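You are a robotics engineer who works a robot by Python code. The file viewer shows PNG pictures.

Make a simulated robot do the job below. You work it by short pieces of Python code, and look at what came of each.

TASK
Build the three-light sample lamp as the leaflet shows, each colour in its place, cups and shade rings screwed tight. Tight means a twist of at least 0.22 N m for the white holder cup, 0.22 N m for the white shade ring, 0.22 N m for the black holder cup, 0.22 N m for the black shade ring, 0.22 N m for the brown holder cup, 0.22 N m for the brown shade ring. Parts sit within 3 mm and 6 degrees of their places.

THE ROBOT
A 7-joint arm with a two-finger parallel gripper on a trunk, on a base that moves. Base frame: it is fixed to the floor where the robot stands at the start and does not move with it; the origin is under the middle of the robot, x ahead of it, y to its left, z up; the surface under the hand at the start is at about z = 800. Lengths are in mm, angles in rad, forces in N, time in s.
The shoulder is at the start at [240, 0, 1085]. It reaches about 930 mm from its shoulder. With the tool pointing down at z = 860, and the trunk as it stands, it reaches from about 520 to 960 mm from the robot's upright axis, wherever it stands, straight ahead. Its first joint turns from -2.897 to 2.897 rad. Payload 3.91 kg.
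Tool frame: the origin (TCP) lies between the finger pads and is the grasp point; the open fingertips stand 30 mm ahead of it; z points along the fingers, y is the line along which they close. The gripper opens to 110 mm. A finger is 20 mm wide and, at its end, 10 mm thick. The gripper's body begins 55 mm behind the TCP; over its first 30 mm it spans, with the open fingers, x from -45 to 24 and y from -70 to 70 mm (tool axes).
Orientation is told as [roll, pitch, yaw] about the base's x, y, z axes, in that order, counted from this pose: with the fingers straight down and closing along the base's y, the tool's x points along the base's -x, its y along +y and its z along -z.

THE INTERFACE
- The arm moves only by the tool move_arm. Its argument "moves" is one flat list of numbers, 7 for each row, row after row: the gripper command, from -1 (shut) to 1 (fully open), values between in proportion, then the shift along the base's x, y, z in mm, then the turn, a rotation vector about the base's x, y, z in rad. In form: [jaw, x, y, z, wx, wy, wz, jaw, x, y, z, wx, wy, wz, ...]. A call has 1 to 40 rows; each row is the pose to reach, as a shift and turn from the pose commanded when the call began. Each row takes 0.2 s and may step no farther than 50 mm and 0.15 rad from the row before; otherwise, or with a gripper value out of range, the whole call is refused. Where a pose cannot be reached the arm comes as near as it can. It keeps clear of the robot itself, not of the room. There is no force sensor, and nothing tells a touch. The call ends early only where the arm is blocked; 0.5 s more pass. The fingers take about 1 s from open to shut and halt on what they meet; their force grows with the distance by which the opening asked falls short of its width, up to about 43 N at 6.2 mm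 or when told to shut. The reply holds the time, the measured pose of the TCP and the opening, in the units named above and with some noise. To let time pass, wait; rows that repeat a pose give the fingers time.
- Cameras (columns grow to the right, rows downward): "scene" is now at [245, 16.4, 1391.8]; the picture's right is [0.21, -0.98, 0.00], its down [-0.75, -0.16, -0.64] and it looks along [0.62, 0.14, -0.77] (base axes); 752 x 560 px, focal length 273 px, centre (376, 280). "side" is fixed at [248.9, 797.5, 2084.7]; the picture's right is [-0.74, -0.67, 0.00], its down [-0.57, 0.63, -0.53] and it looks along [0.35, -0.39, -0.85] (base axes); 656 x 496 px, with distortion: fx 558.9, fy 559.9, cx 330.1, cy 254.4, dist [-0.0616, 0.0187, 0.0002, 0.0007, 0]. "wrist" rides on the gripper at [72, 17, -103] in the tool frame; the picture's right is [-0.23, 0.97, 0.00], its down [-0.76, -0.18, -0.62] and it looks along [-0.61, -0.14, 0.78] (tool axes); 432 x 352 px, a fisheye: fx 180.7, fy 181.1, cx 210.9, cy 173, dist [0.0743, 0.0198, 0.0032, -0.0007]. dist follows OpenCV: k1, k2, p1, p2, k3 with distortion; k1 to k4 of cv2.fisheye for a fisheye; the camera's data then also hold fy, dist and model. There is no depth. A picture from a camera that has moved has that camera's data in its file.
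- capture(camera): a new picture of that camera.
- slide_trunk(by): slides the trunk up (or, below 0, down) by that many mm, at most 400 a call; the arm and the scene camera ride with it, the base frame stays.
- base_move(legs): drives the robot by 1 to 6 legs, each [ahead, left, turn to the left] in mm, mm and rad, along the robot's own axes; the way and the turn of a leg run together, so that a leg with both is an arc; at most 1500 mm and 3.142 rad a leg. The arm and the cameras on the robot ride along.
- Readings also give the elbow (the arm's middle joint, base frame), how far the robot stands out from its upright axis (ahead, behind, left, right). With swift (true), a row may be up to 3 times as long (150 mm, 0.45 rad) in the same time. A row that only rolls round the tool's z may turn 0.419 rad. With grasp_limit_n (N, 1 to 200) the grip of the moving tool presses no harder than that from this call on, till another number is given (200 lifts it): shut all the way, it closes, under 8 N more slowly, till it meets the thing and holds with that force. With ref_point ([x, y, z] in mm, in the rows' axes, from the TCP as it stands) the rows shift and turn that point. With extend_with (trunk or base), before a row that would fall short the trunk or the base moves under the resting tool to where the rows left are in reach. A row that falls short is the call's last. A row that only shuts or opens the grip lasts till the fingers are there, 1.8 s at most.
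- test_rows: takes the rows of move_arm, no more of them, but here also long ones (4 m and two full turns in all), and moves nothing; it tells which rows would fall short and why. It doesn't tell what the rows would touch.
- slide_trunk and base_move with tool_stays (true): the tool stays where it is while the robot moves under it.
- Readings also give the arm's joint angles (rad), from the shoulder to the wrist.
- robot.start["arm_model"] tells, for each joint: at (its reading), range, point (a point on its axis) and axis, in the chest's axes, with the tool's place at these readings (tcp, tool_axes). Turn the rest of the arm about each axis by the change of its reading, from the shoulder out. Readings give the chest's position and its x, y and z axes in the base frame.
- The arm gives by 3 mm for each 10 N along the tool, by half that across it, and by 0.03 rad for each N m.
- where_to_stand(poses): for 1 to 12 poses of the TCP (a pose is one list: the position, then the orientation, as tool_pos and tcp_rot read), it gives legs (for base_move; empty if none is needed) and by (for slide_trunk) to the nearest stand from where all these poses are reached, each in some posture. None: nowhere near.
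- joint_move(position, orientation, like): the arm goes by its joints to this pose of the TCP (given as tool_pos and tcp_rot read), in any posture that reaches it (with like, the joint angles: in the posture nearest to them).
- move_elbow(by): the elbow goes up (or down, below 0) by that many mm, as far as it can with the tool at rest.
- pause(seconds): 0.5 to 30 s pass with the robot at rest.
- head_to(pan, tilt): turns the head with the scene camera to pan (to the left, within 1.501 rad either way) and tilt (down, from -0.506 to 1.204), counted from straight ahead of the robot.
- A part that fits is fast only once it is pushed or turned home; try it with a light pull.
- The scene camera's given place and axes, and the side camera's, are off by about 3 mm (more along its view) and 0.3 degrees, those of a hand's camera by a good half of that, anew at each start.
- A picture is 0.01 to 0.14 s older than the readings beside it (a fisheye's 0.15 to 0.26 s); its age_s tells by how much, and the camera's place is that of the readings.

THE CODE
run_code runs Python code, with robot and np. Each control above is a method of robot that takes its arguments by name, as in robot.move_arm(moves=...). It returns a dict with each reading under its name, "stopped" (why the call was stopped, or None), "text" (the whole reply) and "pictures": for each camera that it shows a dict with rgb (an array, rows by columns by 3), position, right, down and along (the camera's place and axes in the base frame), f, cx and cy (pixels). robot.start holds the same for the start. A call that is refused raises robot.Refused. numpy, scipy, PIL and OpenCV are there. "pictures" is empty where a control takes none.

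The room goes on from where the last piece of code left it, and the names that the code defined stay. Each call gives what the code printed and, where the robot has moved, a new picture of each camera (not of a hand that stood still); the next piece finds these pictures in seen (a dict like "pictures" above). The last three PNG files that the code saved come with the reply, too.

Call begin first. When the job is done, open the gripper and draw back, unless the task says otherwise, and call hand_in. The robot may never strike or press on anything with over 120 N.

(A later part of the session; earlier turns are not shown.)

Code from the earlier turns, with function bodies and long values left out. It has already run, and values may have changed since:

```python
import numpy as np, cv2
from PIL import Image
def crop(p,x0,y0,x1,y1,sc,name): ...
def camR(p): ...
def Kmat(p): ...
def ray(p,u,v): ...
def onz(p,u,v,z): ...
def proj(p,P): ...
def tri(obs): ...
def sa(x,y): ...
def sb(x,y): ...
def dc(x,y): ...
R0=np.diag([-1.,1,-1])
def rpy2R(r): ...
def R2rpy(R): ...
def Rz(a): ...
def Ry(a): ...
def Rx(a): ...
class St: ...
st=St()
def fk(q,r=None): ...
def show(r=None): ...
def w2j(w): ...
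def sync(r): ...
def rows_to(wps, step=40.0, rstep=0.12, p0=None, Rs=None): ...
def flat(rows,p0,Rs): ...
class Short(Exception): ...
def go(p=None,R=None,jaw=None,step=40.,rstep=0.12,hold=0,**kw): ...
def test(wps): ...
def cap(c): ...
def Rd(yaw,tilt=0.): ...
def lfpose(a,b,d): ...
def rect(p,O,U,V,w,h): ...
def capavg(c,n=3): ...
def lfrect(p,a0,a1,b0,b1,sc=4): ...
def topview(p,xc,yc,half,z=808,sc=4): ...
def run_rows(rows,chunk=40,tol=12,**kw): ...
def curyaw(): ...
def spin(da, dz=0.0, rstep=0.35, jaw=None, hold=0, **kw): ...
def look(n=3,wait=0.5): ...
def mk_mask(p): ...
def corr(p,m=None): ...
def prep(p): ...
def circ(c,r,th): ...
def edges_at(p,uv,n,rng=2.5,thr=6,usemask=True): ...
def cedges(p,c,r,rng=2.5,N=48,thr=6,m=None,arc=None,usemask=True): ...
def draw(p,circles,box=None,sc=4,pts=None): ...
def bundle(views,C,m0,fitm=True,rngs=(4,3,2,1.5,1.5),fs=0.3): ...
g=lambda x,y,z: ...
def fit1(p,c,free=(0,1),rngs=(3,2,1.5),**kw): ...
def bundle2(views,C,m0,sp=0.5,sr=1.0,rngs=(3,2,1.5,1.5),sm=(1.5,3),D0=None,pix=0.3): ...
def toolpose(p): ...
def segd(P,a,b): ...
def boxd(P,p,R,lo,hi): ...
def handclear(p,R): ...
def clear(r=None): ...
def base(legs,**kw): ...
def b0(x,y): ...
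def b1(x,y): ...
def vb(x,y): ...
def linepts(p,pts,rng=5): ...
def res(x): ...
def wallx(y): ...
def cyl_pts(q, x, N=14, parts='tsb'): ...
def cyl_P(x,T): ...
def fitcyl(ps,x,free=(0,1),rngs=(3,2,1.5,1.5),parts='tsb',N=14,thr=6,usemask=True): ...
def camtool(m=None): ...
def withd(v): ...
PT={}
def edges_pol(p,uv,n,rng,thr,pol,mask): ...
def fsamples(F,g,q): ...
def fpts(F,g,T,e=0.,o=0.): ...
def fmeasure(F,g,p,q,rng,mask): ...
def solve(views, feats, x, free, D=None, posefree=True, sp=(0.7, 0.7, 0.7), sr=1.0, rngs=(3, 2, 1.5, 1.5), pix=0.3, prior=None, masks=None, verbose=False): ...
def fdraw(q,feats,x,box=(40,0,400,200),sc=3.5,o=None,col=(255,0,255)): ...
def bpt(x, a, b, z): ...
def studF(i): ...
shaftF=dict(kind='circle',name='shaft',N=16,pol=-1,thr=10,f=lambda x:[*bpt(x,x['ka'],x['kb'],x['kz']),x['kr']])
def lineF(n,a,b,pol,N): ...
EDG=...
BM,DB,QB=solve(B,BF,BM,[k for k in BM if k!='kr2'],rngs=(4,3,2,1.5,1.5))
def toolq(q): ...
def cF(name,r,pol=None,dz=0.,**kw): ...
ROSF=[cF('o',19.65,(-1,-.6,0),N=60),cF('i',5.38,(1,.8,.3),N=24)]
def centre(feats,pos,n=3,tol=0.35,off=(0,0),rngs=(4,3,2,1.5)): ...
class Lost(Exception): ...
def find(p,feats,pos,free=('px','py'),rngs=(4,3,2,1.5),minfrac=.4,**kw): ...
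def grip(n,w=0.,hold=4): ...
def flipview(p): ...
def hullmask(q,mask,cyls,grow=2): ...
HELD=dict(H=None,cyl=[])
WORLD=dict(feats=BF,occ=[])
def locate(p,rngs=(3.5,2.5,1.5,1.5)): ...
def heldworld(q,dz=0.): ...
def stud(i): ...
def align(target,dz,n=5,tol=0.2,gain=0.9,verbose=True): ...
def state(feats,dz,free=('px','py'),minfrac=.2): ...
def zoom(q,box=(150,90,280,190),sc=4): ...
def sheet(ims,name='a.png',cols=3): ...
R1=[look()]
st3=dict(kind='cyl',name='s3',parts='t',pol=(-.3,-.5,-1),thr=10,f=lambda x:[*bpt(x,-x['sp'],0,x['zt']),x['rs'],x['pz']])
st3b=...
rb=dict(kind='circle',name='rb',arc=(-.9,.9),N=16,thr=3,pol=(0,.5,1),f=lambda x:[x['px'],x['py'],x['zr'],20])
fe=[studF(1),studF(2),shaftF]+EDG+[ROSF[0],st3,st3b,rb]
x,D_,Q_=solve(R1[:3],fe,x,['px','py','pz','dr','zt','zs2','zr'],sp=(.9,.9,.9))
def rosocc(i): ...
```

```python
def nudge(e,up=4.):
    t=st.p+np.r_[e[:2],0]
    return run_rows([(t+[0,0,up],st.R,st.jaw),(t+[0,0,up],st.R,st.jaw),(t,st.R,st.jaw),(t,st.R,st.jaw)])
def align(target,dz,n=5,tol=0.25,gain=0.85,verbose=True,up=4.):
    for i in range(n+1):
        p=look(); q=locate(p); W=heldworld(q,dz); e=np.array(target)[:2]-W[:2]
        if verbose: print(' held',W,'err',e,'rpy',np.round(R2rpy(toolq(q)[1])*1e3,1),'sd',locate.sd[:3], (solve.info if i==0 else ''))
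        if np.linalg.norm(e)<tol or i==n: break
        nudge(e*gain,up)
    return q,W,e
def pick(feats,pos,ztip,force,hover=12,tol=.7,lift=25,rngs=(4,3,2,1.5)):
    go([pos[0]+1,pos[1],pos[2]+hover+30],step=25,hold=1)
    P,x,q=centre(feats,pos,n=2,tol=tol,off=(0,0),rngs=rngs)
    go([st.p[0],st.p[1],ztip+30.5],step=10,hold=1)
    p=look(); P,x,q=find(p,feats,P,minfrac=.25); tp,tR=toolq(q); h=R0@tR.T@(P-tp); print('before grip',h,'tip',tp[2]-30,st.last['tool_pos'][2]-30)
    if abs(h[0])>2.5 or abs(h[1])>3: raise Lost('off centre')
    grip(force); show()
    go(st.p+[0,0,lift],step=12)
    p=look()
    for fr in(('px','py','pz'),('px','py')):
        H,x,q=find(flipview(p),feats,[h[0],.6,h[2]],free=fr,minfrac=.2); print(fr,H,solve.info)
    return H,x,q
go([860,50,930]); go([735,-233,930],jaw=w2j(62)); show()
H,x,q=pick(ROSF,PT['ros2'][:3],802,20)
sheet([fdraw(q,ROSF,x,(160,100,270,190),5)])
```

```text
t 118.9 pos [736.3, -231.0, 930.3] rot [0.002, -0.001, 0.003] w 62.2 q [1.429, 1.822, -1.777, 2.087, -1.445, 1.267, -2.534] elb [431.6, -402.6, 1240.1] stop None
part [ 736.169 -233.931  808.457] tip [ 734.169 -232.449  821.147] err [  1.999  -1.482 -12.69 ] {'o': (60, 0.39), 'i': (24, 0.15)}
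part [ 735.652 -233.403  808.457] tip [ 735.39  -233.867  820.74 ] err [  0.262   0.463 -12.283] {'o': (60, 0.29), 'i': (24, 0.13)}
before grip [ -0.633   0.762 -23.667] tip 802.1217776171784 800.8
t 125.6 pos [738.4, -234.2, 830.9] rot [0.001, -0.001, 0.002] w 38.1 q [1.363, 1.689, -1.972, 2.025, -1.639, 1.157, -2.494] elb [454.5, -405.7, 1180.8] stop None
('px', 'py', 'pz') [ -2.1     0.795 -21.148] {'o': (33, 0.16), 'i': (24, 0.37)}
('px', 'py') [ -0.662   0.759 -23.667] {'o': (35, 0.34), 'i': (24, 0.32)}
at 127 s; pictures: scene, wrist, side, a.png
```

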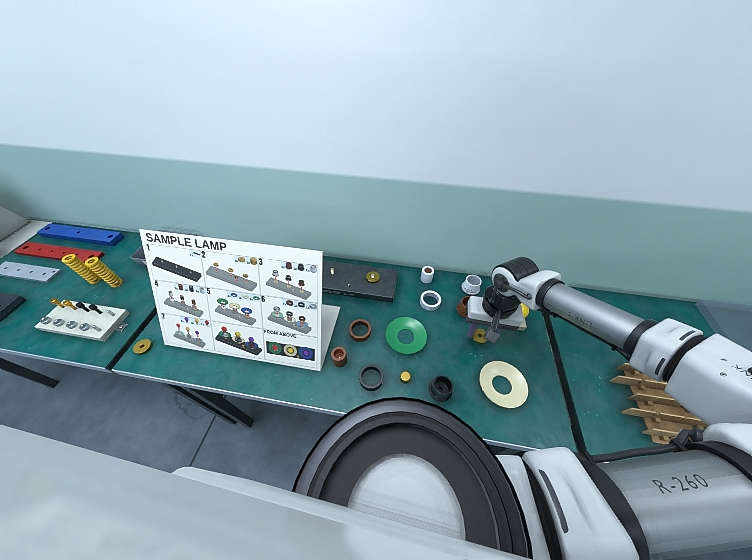

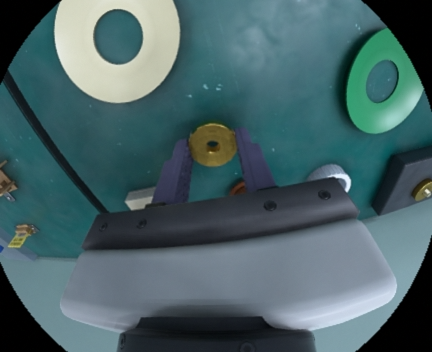

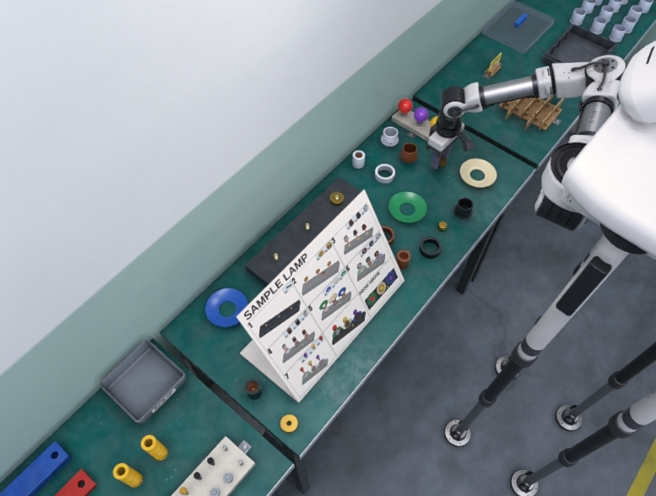

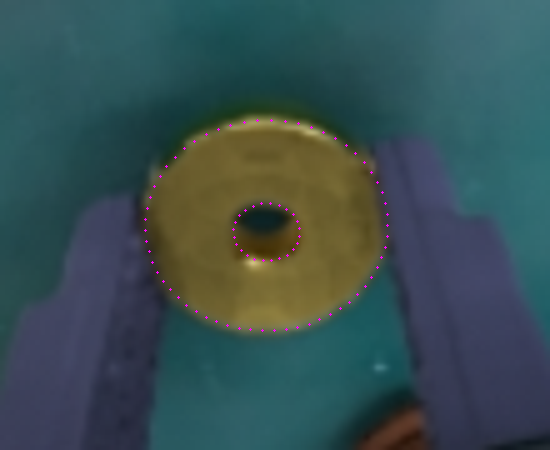

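```python
def elbow_up(by=100):
    r=robot.move_elbow(by=by); st.last=r; print('elbow',r['elbow'],r['stopped'])
def fixF(name,c,r,pol=None,**kw): return dict(kind='circle',name=name,pol=pol,f=lambda x,c=np.array(c,float),r=r:[*c,r],**kw)
ros3F=fixF('ros3',[869.88,74.44,836.1],19.88,(-1,-.6,0),N=40)
WORLD['feats']=[studF(1),studF(2),shaftF,ros3F]+EDG; WORLD['occ']=[]
def feed(feats,dz,steps,maxlag=2.2,zs=3.3,box=(150,90,280,190)):
    q,W=state(feats,dz); l0=toolq(q)[0][2]-st.p[2]; ims=[zoom(q,box,zs)]
    for d in steps:
        go(st.p+[0,0,-d],step=3,hold=1); q,W=state(feats,dz); ims.append(zoom(q,box,zs))
        lag=toolq(q)[0][2]-st.p[2]-l0
        if lag>maxlag: print('  resistance',round(lag,1)); break
    sheet(ims[-6:]); return q,W,lag
HELD.update(H=np.array([-.9,.75,-23.2]),cyl=[(0,-8,20,20)])
go([740,-200,930]); go([860,50,930]); elbow_up(80)
T=stud(2); go([T[0]+2,T[1],920]); print(clear()); go([T[0]+3,T[1],T[2]+31.5+3],step=15,hold=1); print(clear())
q,W,e=align(T,-8,n=4)
q,W,lag=feed(ROSF,-8,[W[2]-842,2.5,5,5,4])
```

```text
elbow [654.2, -206.5, 1289.1] None
{'upper': 233, 'fore': 73, 'hand': (41, 29), 'elbwall': 202}
{'upper': 218, 'fore': 56, 'hand': (60, 27), 'elbwall': 196}
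 held [867.323 197.517 845.39 ] err [-1.154  1.481] rpy [ 1.6  1.7 -1.3] sd [0.136 0.168 0.097] {'s1': (42, 0.18), 'shaft': (16, 0.27), 'ros3': (40, 0.29), 'front': (56, 0.12), 'back': (42, 0.19), 'right': (25, 0.7), 'left': (18, 0.16)}
 held [865.791 199.27  845.135] err [ 0.378 -0.272] rpy [ 1.5  0.5 -0.1] sd [0.135 0.162 0.099] 
 held [865.77  199.515 844.711] err [ 0.399 -0.517] rpy [ 2.3  0.  -0.2] sd [0.133 0.158 0.094] 
 held [866.748 199.854 844.899] err [-0.579 -0.856] rpy [ 1.3  0.8 -0.8] sd [0.135 0.16  0.096] 
 held [865.725 198.904 845.003] err [0.444 0.094] rpy [ 1.8  1.5 -0.3] sd [0.134 0.164 0.098] 
held [865.77  198.96  844.947] lag [-1.635 -0.71  -0.985] dH [-0.007 -0.011  0.   ] rpy [ 2.   1.7 -0.3] w 38.3
held [865.883 198.866 841.735] lag [-1.537 -0.784 -1.193] dH [-0.072  0.167  0.   ] rpy [ 1.3  1.2 -0.3] w 38.3
held [865.901 198.864 839.483] lag [-1.54  -0.809 -0.945] dH [-0.075  0.174  0.   ] rpy [ 2.   0.5 -0.5] w 38.3
held [865.457 199.374 834.318] lag [-2.059 -0.332 -1.109] dH [-0.037  0.085  0.   ] rpy [ 3.1 -1.8 -1. ] w 38.3
held [865.687 198.946 829.414] lag [-1.74  -0.741 -1.015] dH [-0.046 -0.061  0.   ] rpy [ 2.5  1.  -0.2] w 38.3
held [865.742 198.876 827.651] lag [-1.796 -0.722  1.228] dH [ 0.022 -0.17   0.   ] rpy [-0.4 -2.6 -0.9] w 38.3
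  resistance 2.2
at 146 s; pictures: scene, wrist, side, a.png
```

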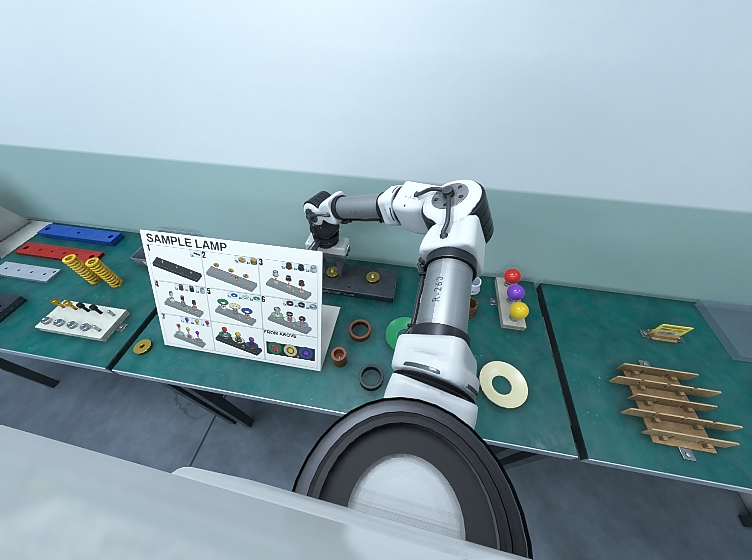

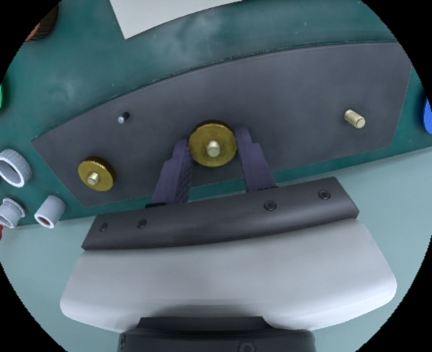

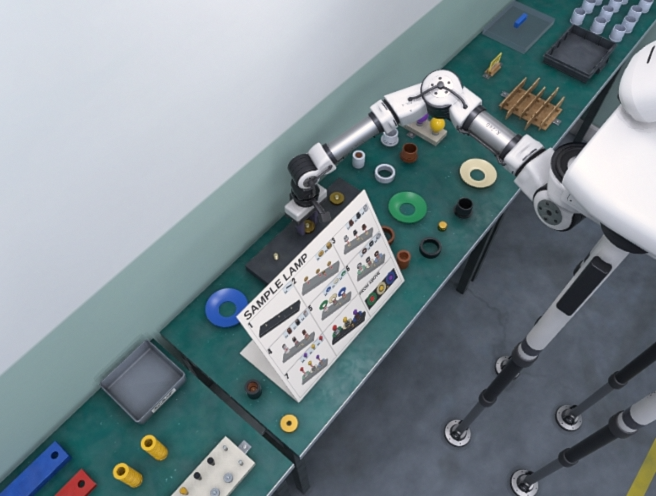

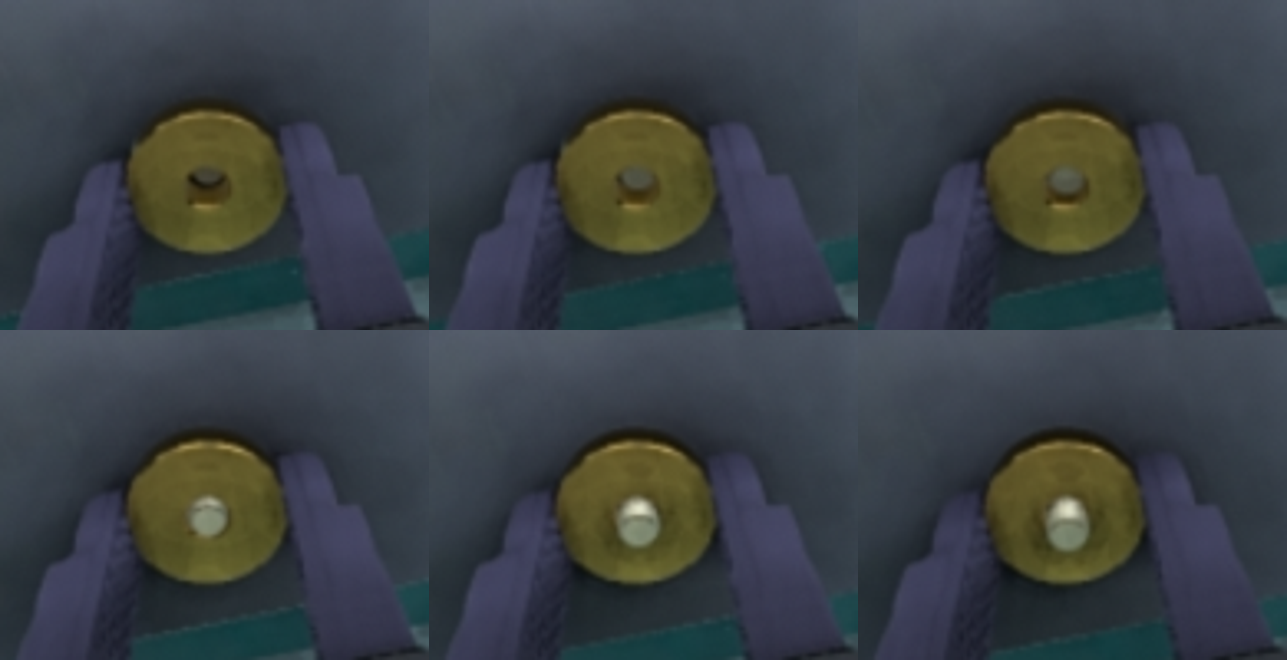

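```python
def release(w,up=45,ease=1.5):
    if ease: go(st.p+[0,0,ease],hold=1)
    run_rows([(st.p,st.R,w2j(w))]*3); HELD['H']=None
    if up: go(st.p+[0,0,up],step=15)
release(60); R2=[look()]
go([864,180,930]); go([850,40,935]); go([720,-60,930],jaw=w2j(50))
base([[-60,0,0]]); 
go([650,-64,900],Rd(0)); K=[look()]
go([602,-63.5,865],Rd(0),step=25); K.append(look()); show()
sheet([zoom(R2[0],(150,60,280,160),4),zoom(K[0],(170,30,235,80),8),zoom(K[1],(180,105,245,155),8)])
```

```text
base [46.2, -58.5, -0.004] None
t 157.4 pos [604.6, -62.3, 866.8] rot [-0.002, 0.001, 0.004] w 50.1 q [1.094, 1.852, -1.972, 2.402, -1.67, 1.096, -1.876] elb [476.7, -355.9, 1238.2] stop None
at 157 s; pictures: scene, wrist, side, a.png
```

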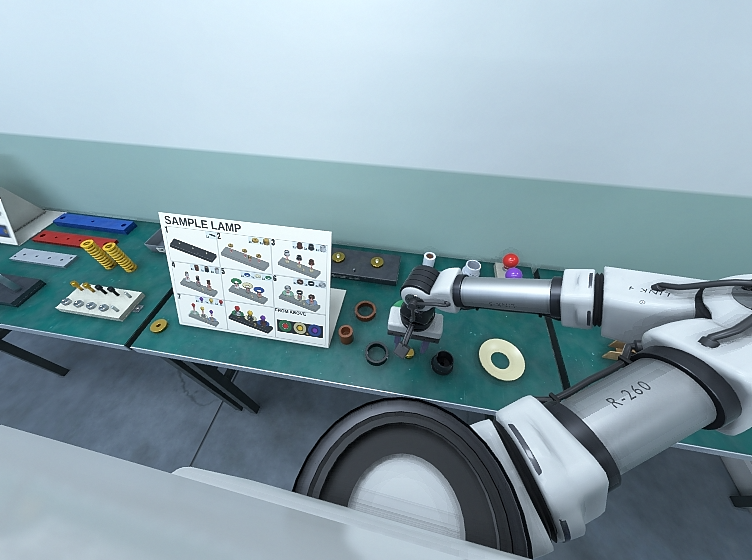

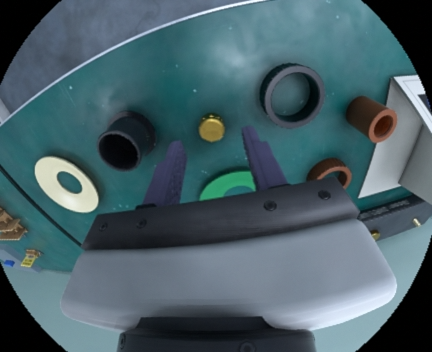

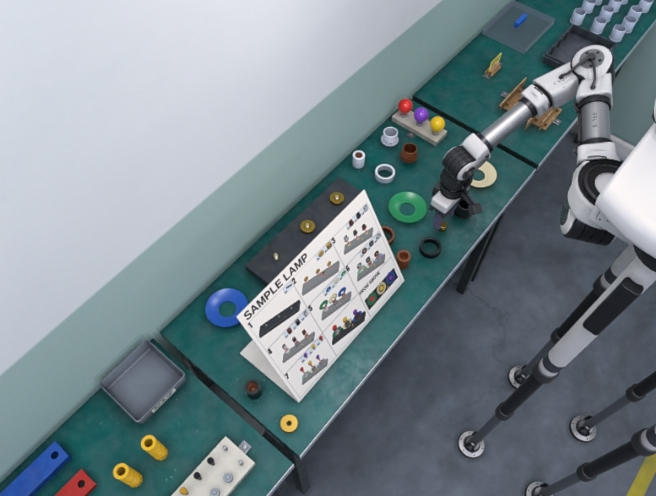

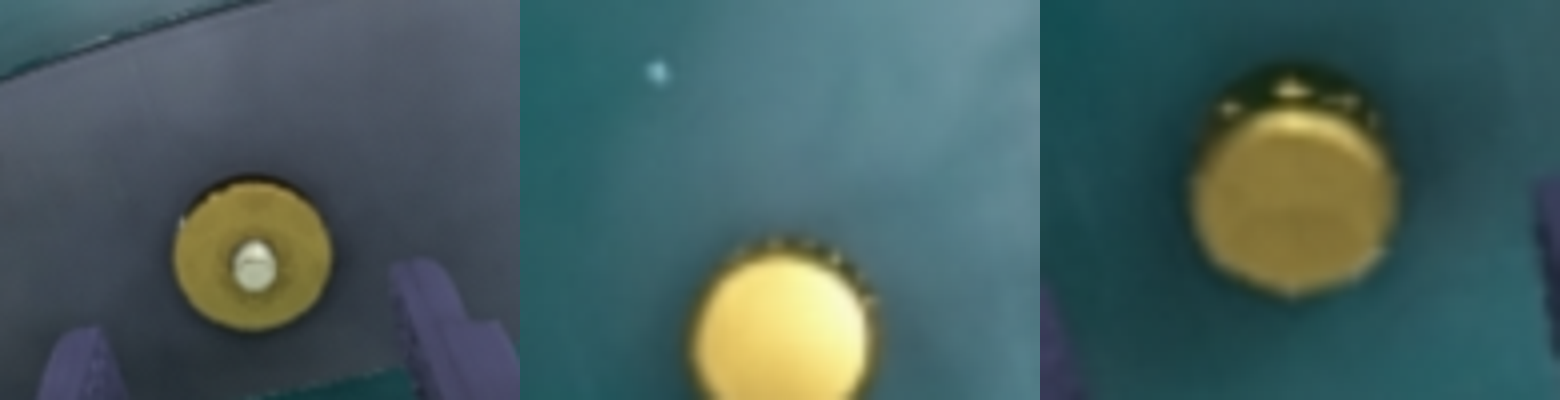

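```python
KF=[cF('o',11.0,(-1,-.6,0),N=36)]
H,x,q=pick(KF,[601.1,-63.5,816.4],803,25)
kb=dict(kind='circle',name='kb',arc=(-1.,1.),N=12,thr=3,pol=(0,.5,1),f=lambda x:[x['px'],x['py'],x['pz']-16,11.8])
sheet([fdraw(q,KF+[kb],x,(180,110,250,180),10)])
print(st.last['width'])
```

```text
part [600.425 -63.242 816.4  ] tip [603.061 -64.157 828.865] err [ -2.635   0.915 -12.465] {'o': (36, 0.41)}
part [600.104 -63.503 816.4  ] tip [600.766 -63.155 829.501] err [ -0.663  -0.347 -13.101] {'o': (36, 0.51)}
part [600.427 -62.958 816.4  ] tip [599.991 -63.258 828.515] err [  0.436   0.3   -12.115] {'o': (36, 0.33)}
before grip [  1.147   1.336 -17.617] tip 804.0212926763719 804.3
t 164.6 pos [600.8, -63.6, 834.4] rot [-0.002, 0.001, 0.004] w 23.0 q [1.068, 1.799, -2.059, 2.382, -1.77, 1.072, -1.841] elb [487.1, -356.6, 1218.0] stop None
('px', 'py', 'pz') [ -3.606   0.627 -11.141] {'o': (15, 0.26)}
('px', 'py') [ -0.288   0.494 -17.617] {'o': (16, 0.4)}
23.0
at 166 s; pictures: scene, wrist, side, a.png
```

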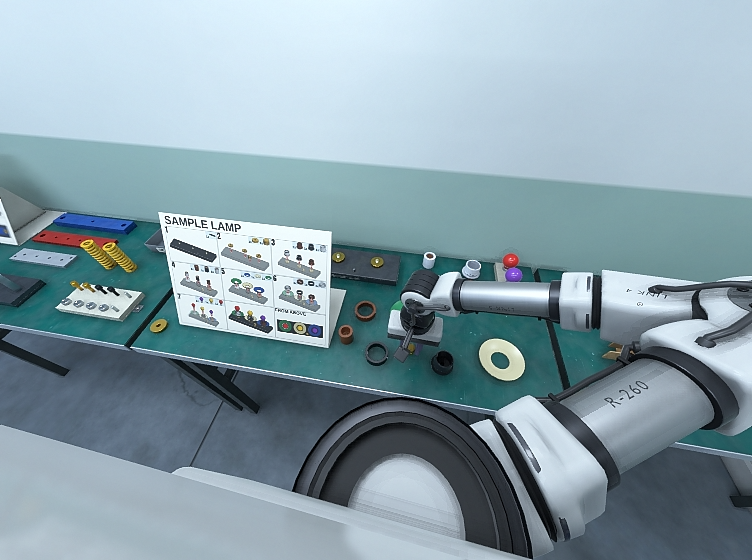

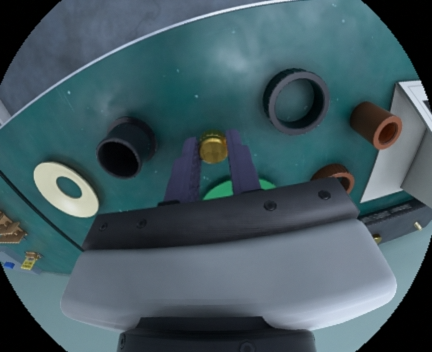

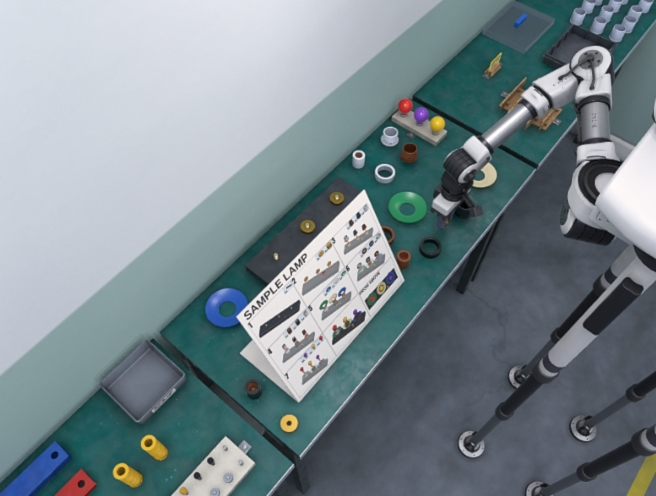

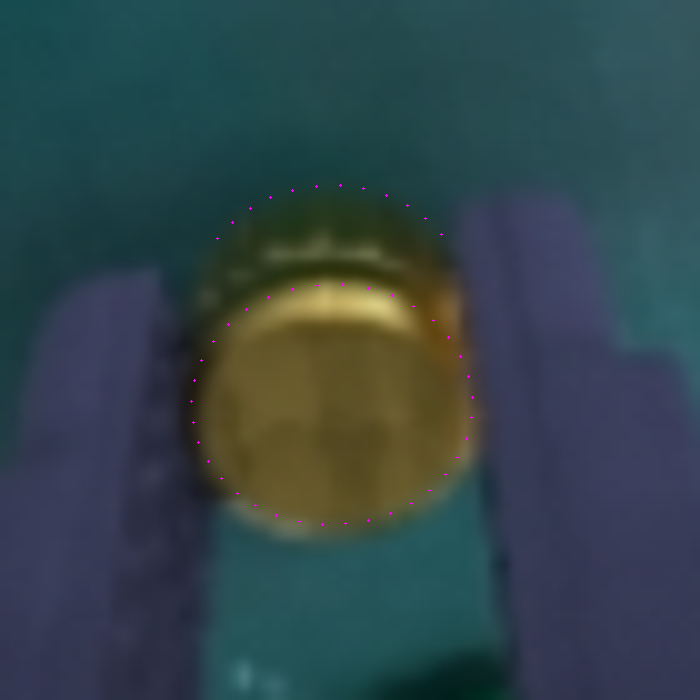

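```python
go([605,-80,900]); go([640,-285,885],hold=1)
pk=look(5)
go([566,-285,885],hold=1); pk2=look(5)
x=dict(px=0.,py=.6,pz=-17.6,R=12.2,R2=11.6)
kb=dict(kind='circle',name='kb',arc=(-1.0,1.0),N=16,thr=5,pol=1,f=lambda x:[x['px'],x['py'],x['pz']-16.3,x['R']])
kt=dict(kind='circle',name='kt',arc=(np.pi-.9,np.pi+.9),N=16,thr=5,pol=1,f=lambda x:[x['px'],x['py'],x['pz']-.6,x['R2']])
ims=[]
for pp,F in((pk,kb),(pk2,kt)):
    qq=flipview(pp); one=np.ones_like(qq['mask'])
    x1,_,_=solve([qq],[F],x,['px'],posefree=False,masks=[one]); print(x1,solve.info)
    ims.append(fdraw(qq,[kb,kt],x1,(180,110,250,180),8))
sheet(ims)
```

```text
{'px': np.float64(1.4724419471580945), 'py': 0.6, 'pz': -17.6, 'R': 12.2, 'R2': 11.6} {'kb': (8, 0.34)}
{'px': np.float64(-0.48058620685206604), 'py': 0.6, 'pz': -17.6, 'R': 12.2, 'R2': 11.6} {'kt': (16, 0.16)}
at 171 s; pictures: scene, wrist, side, a.png
```

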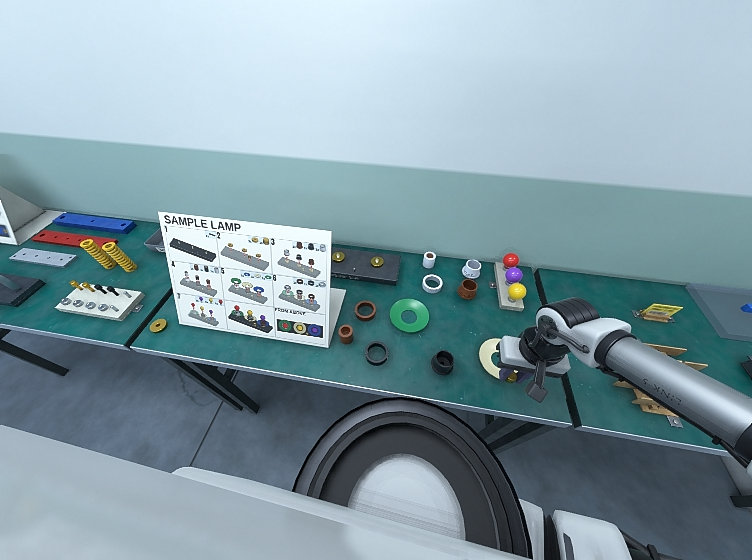

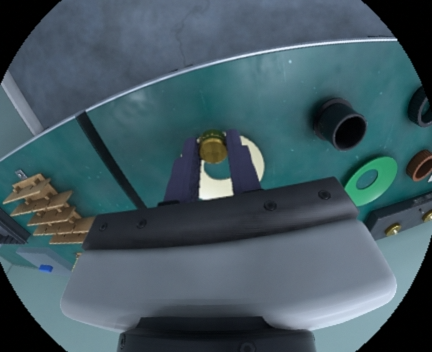

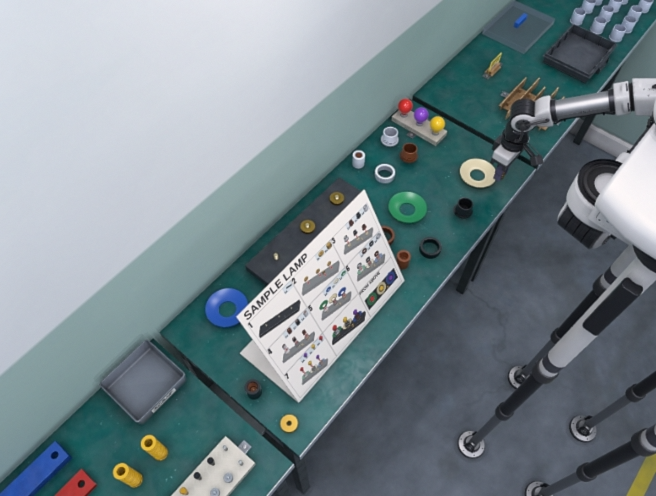

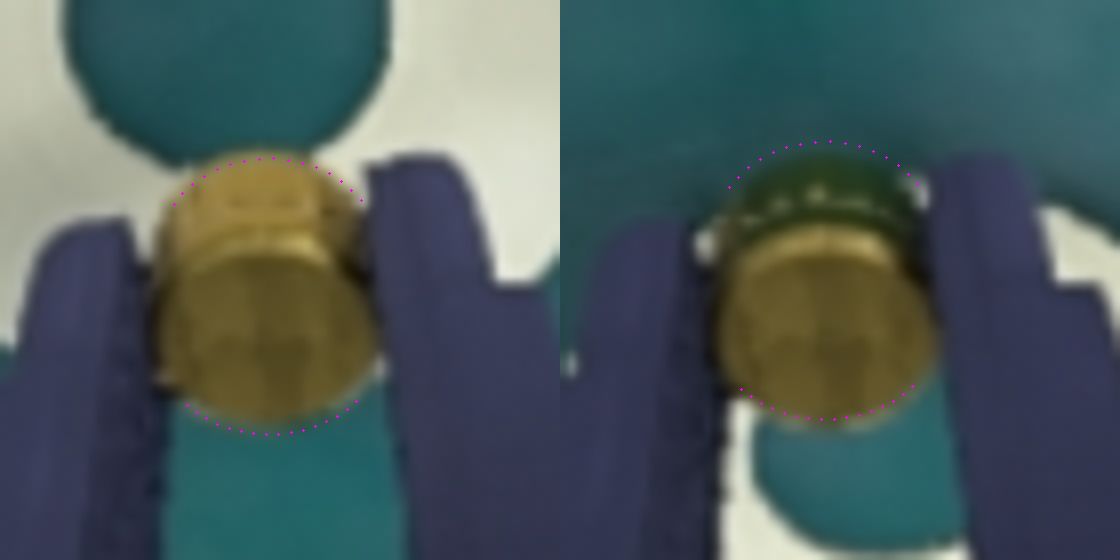

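```python
qq=flipview(pk); kb['pol']=(-1,-.3,.5); kt['pol']=(-1,0,.7); kb['arc']=(-.45,.45); kt['arc']=(np.pi-.8,np.pi+.8)
x=dict(px=0.5,py=.6,pz=-17.6,R=12.2,R2=11.6)
for F in([kb],[kt],[kb,kt]):
    x1,_,_=solve([qq],F,x,['px'],posefree=False,masks=[one],rngs=(1.5,1.5)); print(x1,solve.info)
HELD.update(H=np.array([x1['px'],.6,-17.6]),cyl=[(0,-16.3,12.5,12.5)])
go([640,-200,930]); go([760,-20,930]); base([[60,0,0]]); go([835,60,930],Rd(0)); elbow_up(80)
x=dict(BM,px=866.,py=199.,pz=836.1,dr=.23)
x,_,_=solve(R2,[studF(1),shaftF,ros3F,ROSF[0]]+EDG,x,['px','py'],sp=(.9,.9,.9)); print(x['px'],x['py'],solve.info)
ros2F=fixF('ros2',[x['px'],x['py'],836.1],19.88,(-1,-.6,0),N=40)
def tipF(i): return dict(kind='cyl',name='t%d'%i,parts='t',pol=(-.3,-.5,-1),thr=10,f=lambda x:[*bpt(x,(2-i)*x['sp'],0,x['zs']),x['rs'],836])
WORLD['feats']=[studF(1),shaftF,ros3F,ros2F,tipF(2),tipF(3)]+EDG
T=bpt(BM,BM['ka'],BM['kb'],BM['kz']); print(T)
for yaw in(0,.5,.9,-.6,-1.): print(yaw,handclear(T+[0,0,30],Rd(yaw)),handclear(T+[0,0,70],Rd(yaw)))
```

```text
{'px': np.float64(0.586536835334444), 'py': 0.6, 'pz': -17.6, 'R': 12.2, 'R2': 11.6} {'kb': (16, 0.12)}
{'px': np.float64(0.7834475843980386), 'py': 0.6, 'pz': -17.6, 'R': 12.2, 'R2': 11.6} {'kt': (16, 0.26)}
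{'px': np.float64(0.6278583423665293), 'py': 0.6, 'pz': -17.6, 'R': 12.2, 'R2': 11.6} {'kb': (16, 0.07), 'kt': (16, 0.29)}
base [109.7, -57.2, 0.003] None
elbow [643.9, -198.1, 1309.1] None
865.4711933190589 198.46966509808496 {'s1': (42, 0.18), 'shaft': (16, 0.2), 'ros3': (40, 0.2), 'o': (60, 0.14), 'front': (60, 0.12), 'back': (40, 0.19), 'right': (23, 0.46), 'left': (24, 0.15)}
[824.012 135.618 837.07 ]
0 (23, 75) (6, 75)
0.5 (30, 69) (20, 69)
0.9 (36, 58) (36, 58)
-0.6 (36, 63) (17, 63)
-1.0 (36, 57) (36, 57)
at 177 s; pictures: scene, wrist, side
```

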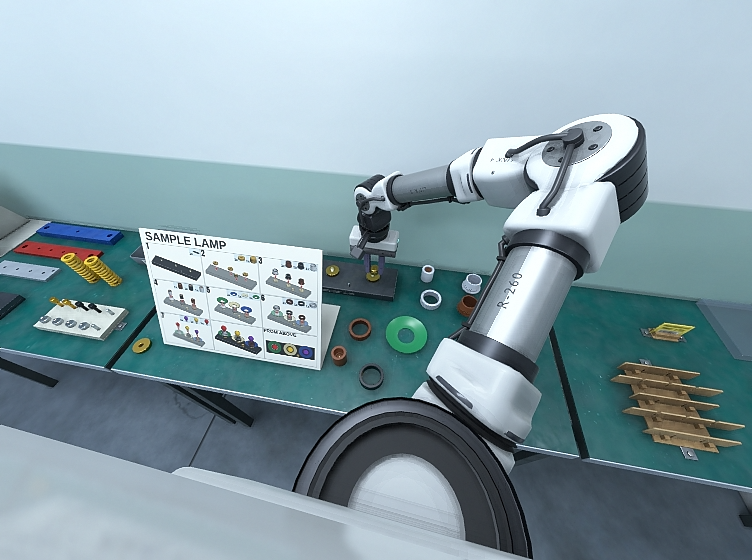

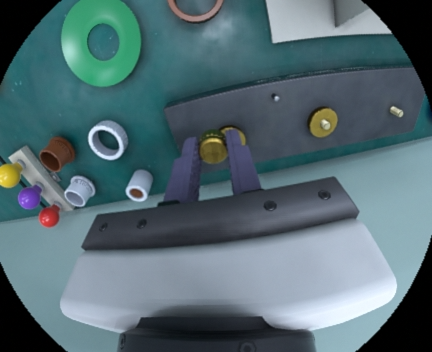

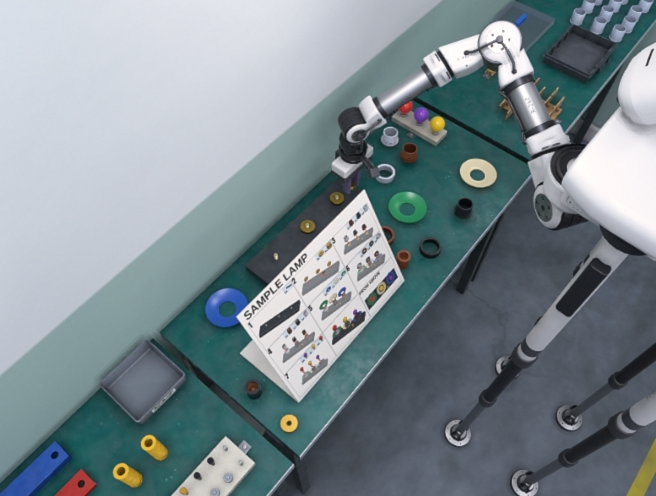

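```python
go([830,80,910],Rd(0.75)); print(clear()); show()
go([T[0]+2,T[1],T[2]+33.9+3.5],step=15,hold=1); print(clear())
q,W,e=align(T,-16.3,n=5)
Image.fromarray(fdraw(q,WORLD['feats'],BM,(60,0,432,220))).save('b.png')
KF2=[dict(kt,f=lambda x:[x['px'],x['py'],x['pz']-.6,11.6],pol=(-1,-.3,.5))]
q,W,lag=feed(KF2,-16.3,[W[2]-836.5,2,2,2],maxlag=1.8)
```

```text
{'upper': 316, 'fore': 73, 'hand': (54, 59), 'elbwall': 243}
t 179.2 pos [827.9, 81.0, 909.1] rot [0.001, -0.002, 0.752] w 23.0 q [0.557, 1.843, -1.892, 1.81, -1.365, 1.201, -2.728] elb [663.4, -219.1, 1236.3] stop None
{'upper': 277, 'fore': 40, 'hand': (37, 61), 'elbwall': 217}
 held [824.332 134.702 840.003] err [-0.321  0.916] rpy [  1.8  -2.6 747.5] sd [0.141 0.178 0.202] {'ros3': (40, 0.13), 't3': (14, 0.19), 'front': (38, 0.06), 'back': (15, 0.26), 'right': (25, 0.24)}
 held [824.22  135.917 839.872] err [-0.208 -0.299] rpy [  1.3  -2.1 748.5] sd [0.14  0.177 0.205] 
 held [824.578 135.005 839.83 ] err [-0.566  0.613] rpy [  0.8  -1.9 748. ] sd [0.139 0.176 0.198] 
 held [823.278 135.778 840.988] err [ 0.734 -0.16 ] rpy [  1.9  -3.  748.3] sd [0.142 0.181 0.203] 
 held [824.35  135.976 839.82 ] err [-0.338 -0.358] rpy [  0.8  -1.3 747.7] sd [0.138 0.176 0.204] 
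 held [823.633 135.917 840.118] err [ 0.379 -0.299] rpy [  2.5  -2.8 748.4] sd [0.141 0.179 0.204] 
held [823.623 135.938 840.213] lag [-1.872 -1.28  -0.36 ] dH [-0.104 -1.286  0.   ] rpy [  2.2  -3.1 748.5] w 23.0
held [824.044 135.83  836.15 ] lag [-1.461 -1.194 -0.801] dH [-0.062 -1.089  0.   ] rpy [ -2.1   0.6 747.7] w 23.0
held [824.078 135.744 834.206] lag [-1.416 -1.428 -0.748] dH [-0.041 -1.059  0.   ] rpy [  1.2  -2.2 748.7] w 23.0
held [824.07  135.806 832.207] lag [-1.434 -1.363 -0.747] dH [-0.082 -1.335  0.   ] rpy [  1.   -2.3 747.8] w 23.0
held [824.101 135.814 830.398] lag [-1.385 -1.281 -0.555] dH [-0.083 -1.238  0.   ] rpy [ -0.2  -0.4 747.9] w 23.0
at 193 s; pictures: scene, wrist, side, b.png, a.png
```

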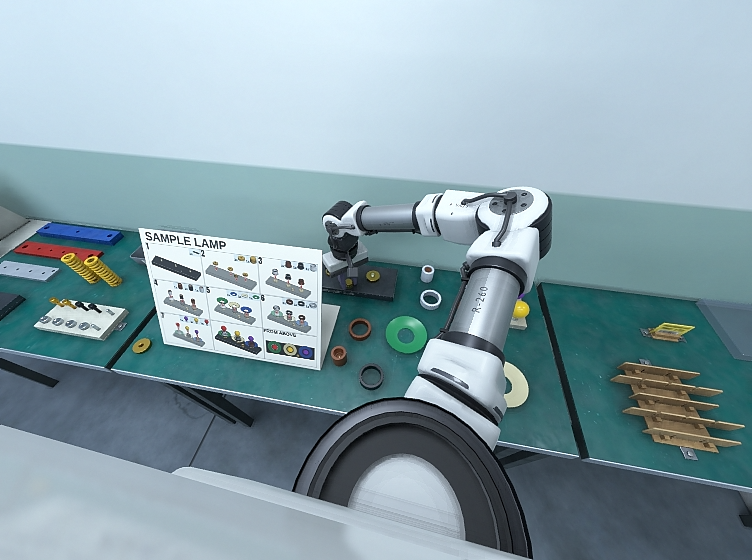

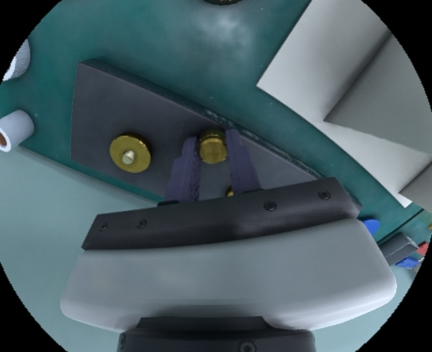

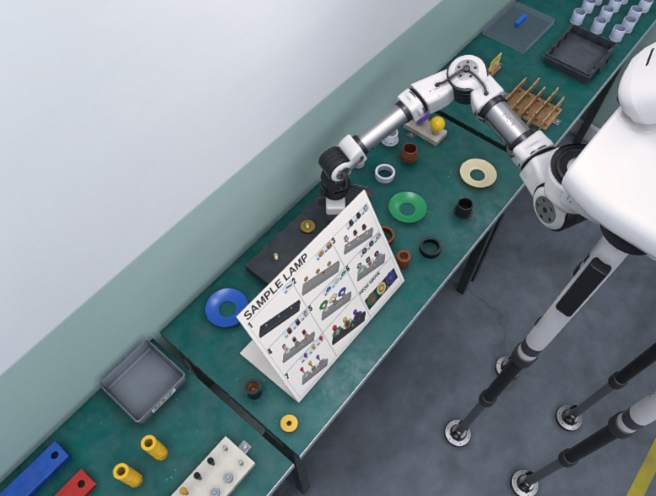

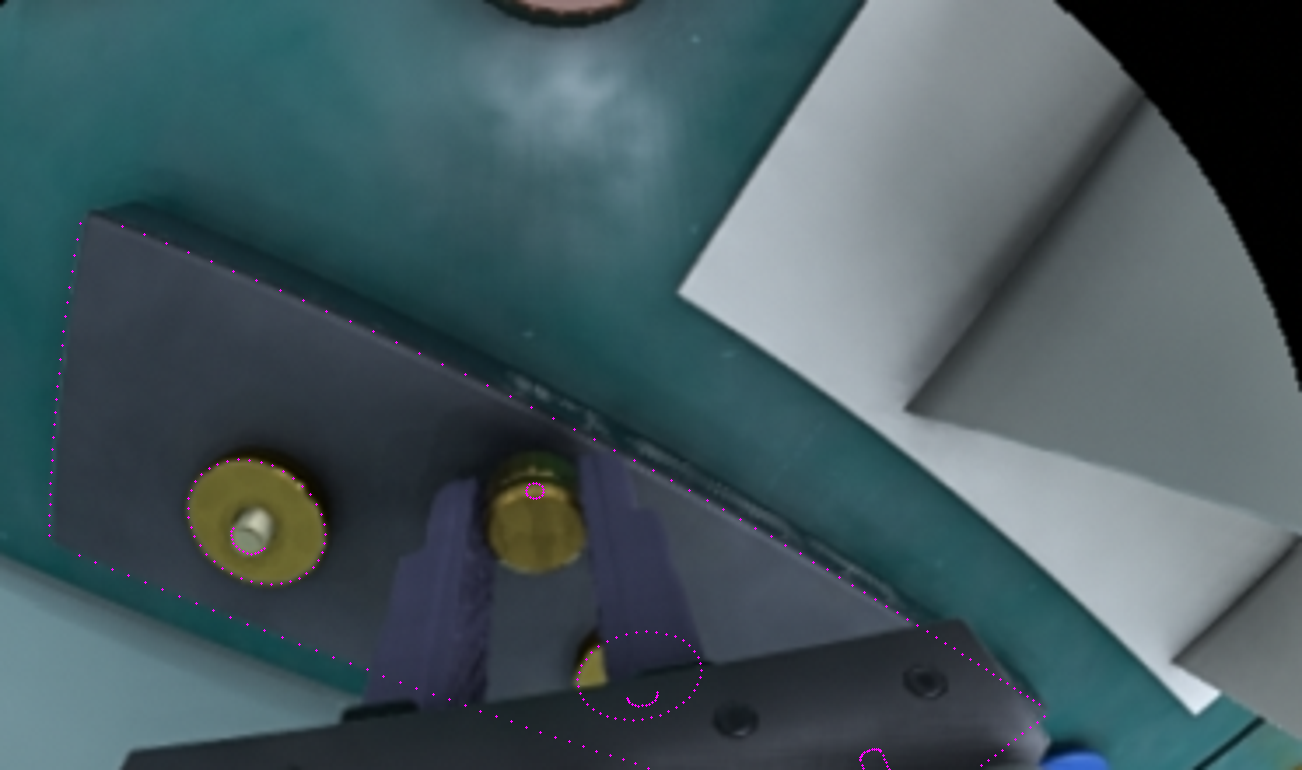

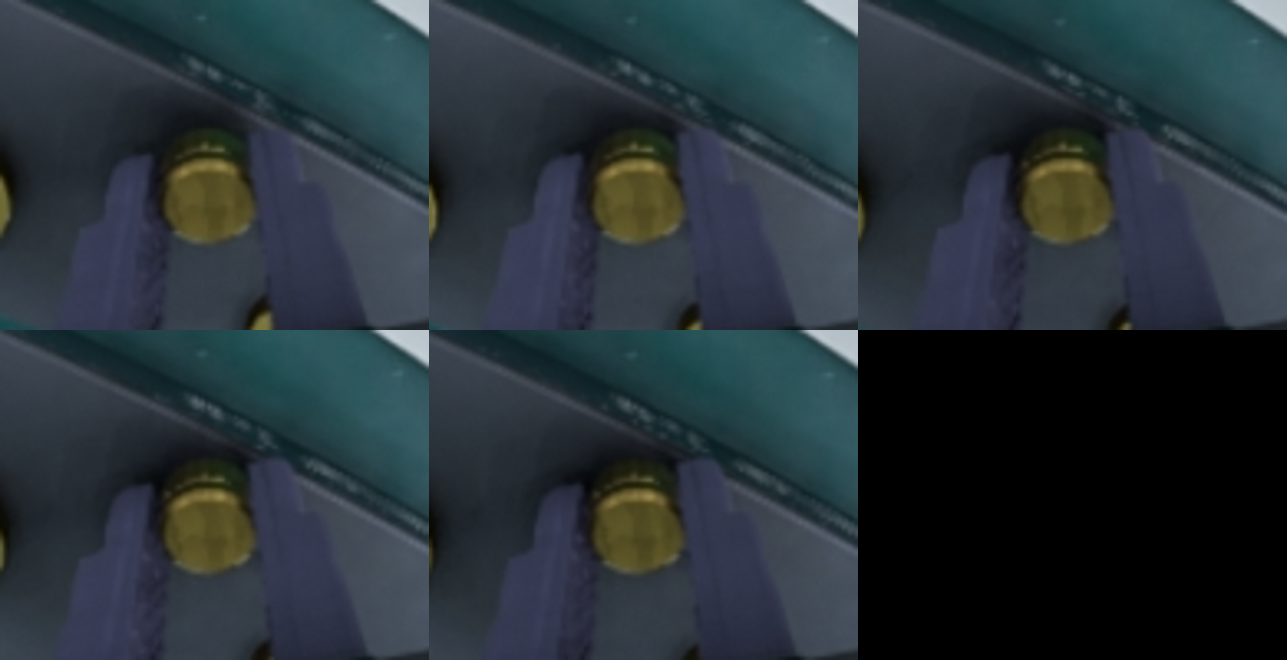

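```python
q,W,lag=feed(KF2,-16.3,[1.5,1.5,2,2,2],maxlag=5.5)
```

```text
held [824.09  135.831 830.348] lag [-1.391 -1.255 -0.604] dH [-0.091 -1.271  0.   ] rpy [ -0.3  -0.1 747.9] w 23.0
held [824.107 135.863 829.503] lag [-1.334 -1.223  0.051] dH [-0.083 -1.315  0.   ] rpy [  0.5   0.7 747.8] w 23.0
held [824.114 135.514 828.474] lag [-1.372 -1.556  0.523] dH [-0.06  -1.257  0.   ] rpy [ -0.8   0.1 748.9] w 23.0
held [824.083 135.518 828.534] lag [-1.444 -1.58   2.582] dH [-0.103 -1.279  0.   ] rpy [ -1.   -1.4 749.3] w 23.0
held [824.13  135.503 828.429] lag [-1.444 -1.66   4.475] dH [-0.036 -1.019  0.   ] rpy [ -0.5  -3.7 748.8] w 23.0
held [824.151 135.547 828.501] lag [-1.471 -1.632  6.546] dH [-0.046 -1.09   0.   ] rpy [ -1.2  -5.1 749.2] w 23.0
  resistance 7.1
at 199 s; pictures: scene, wrist, side, a.png
```

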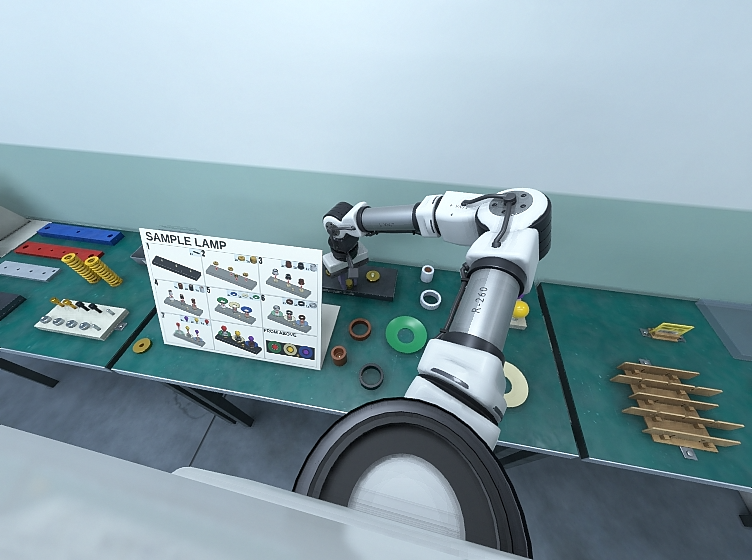

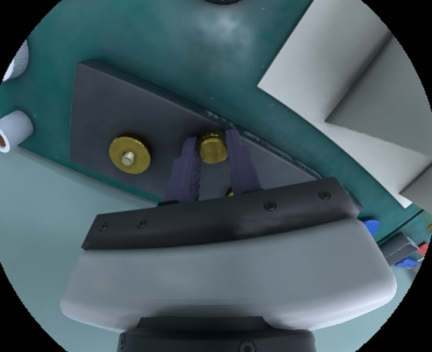

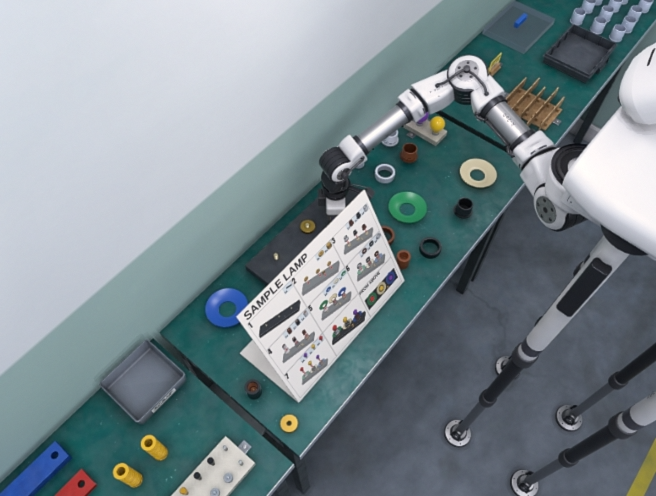

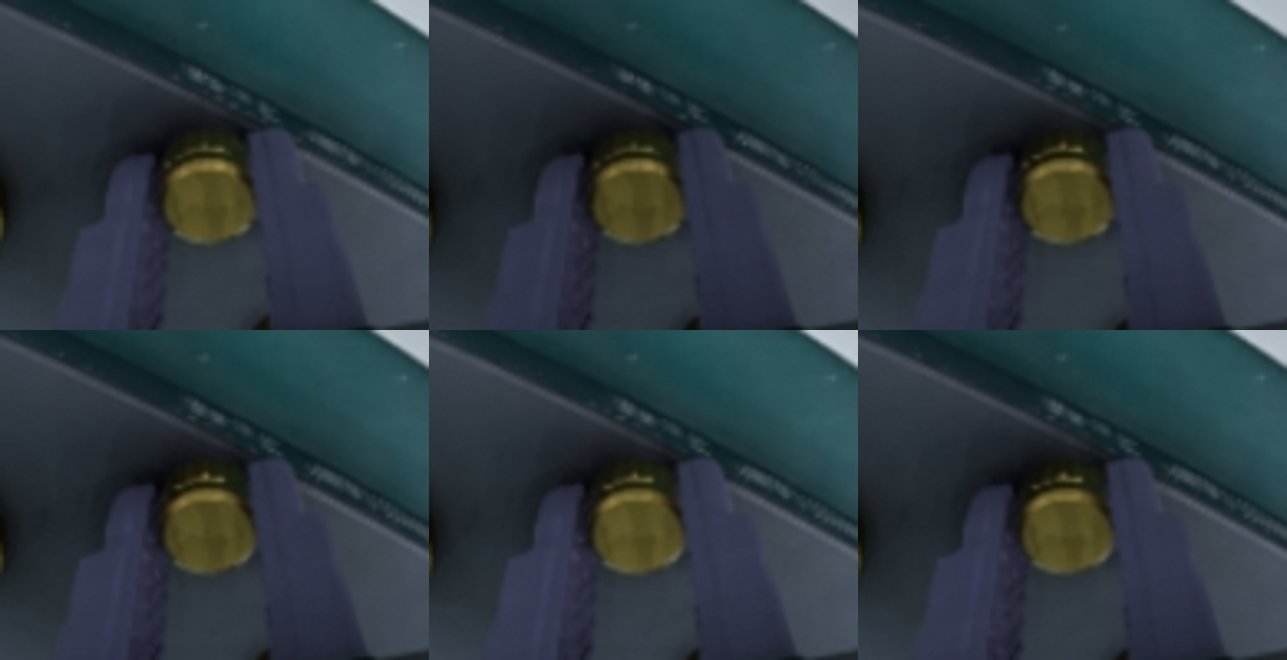

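```python
go(st.p+[0,0,7],step=3,hold=1); q,W=state(KF2,-16.3)
for k in range(2):
    go(st.p+[0,0,1.3],hold=1); q,W=state(KF2,-16.3)
go(st.p+[0,0,-7.5],step=2,hold=1); q,W=state(KF2,-16.3)
```

```text
held [824.116 135.559 828.538] lag [-1.519 -1.602 -0.417] dH [-0.149 -0.538  0.   ] rpy [ -1.8  -5.  748.7] w 23.0
held [824.13  135.549 828.485] lag [-1.489 -1.606 -1.769] dH [-0.119 -0.532  0.   ] rpy [ -1.6  -4.5 748.5] w 23.0
held [824.148 135.506 828.392] lag [-1.439 -1.647 -3.162] dH [-0.02  -1.064  0.   ] rpy [ -1.   -3.8 748. ] w 23.0
held [824.139 135.526 828.425] lag [-1.434 -1.601  4.372] dH [-0.048 -1.098  0.   ] rpy [ -1.3  -2.9 748. ] w 23.0
at 204 s; pictures: scene, wrist, side
```

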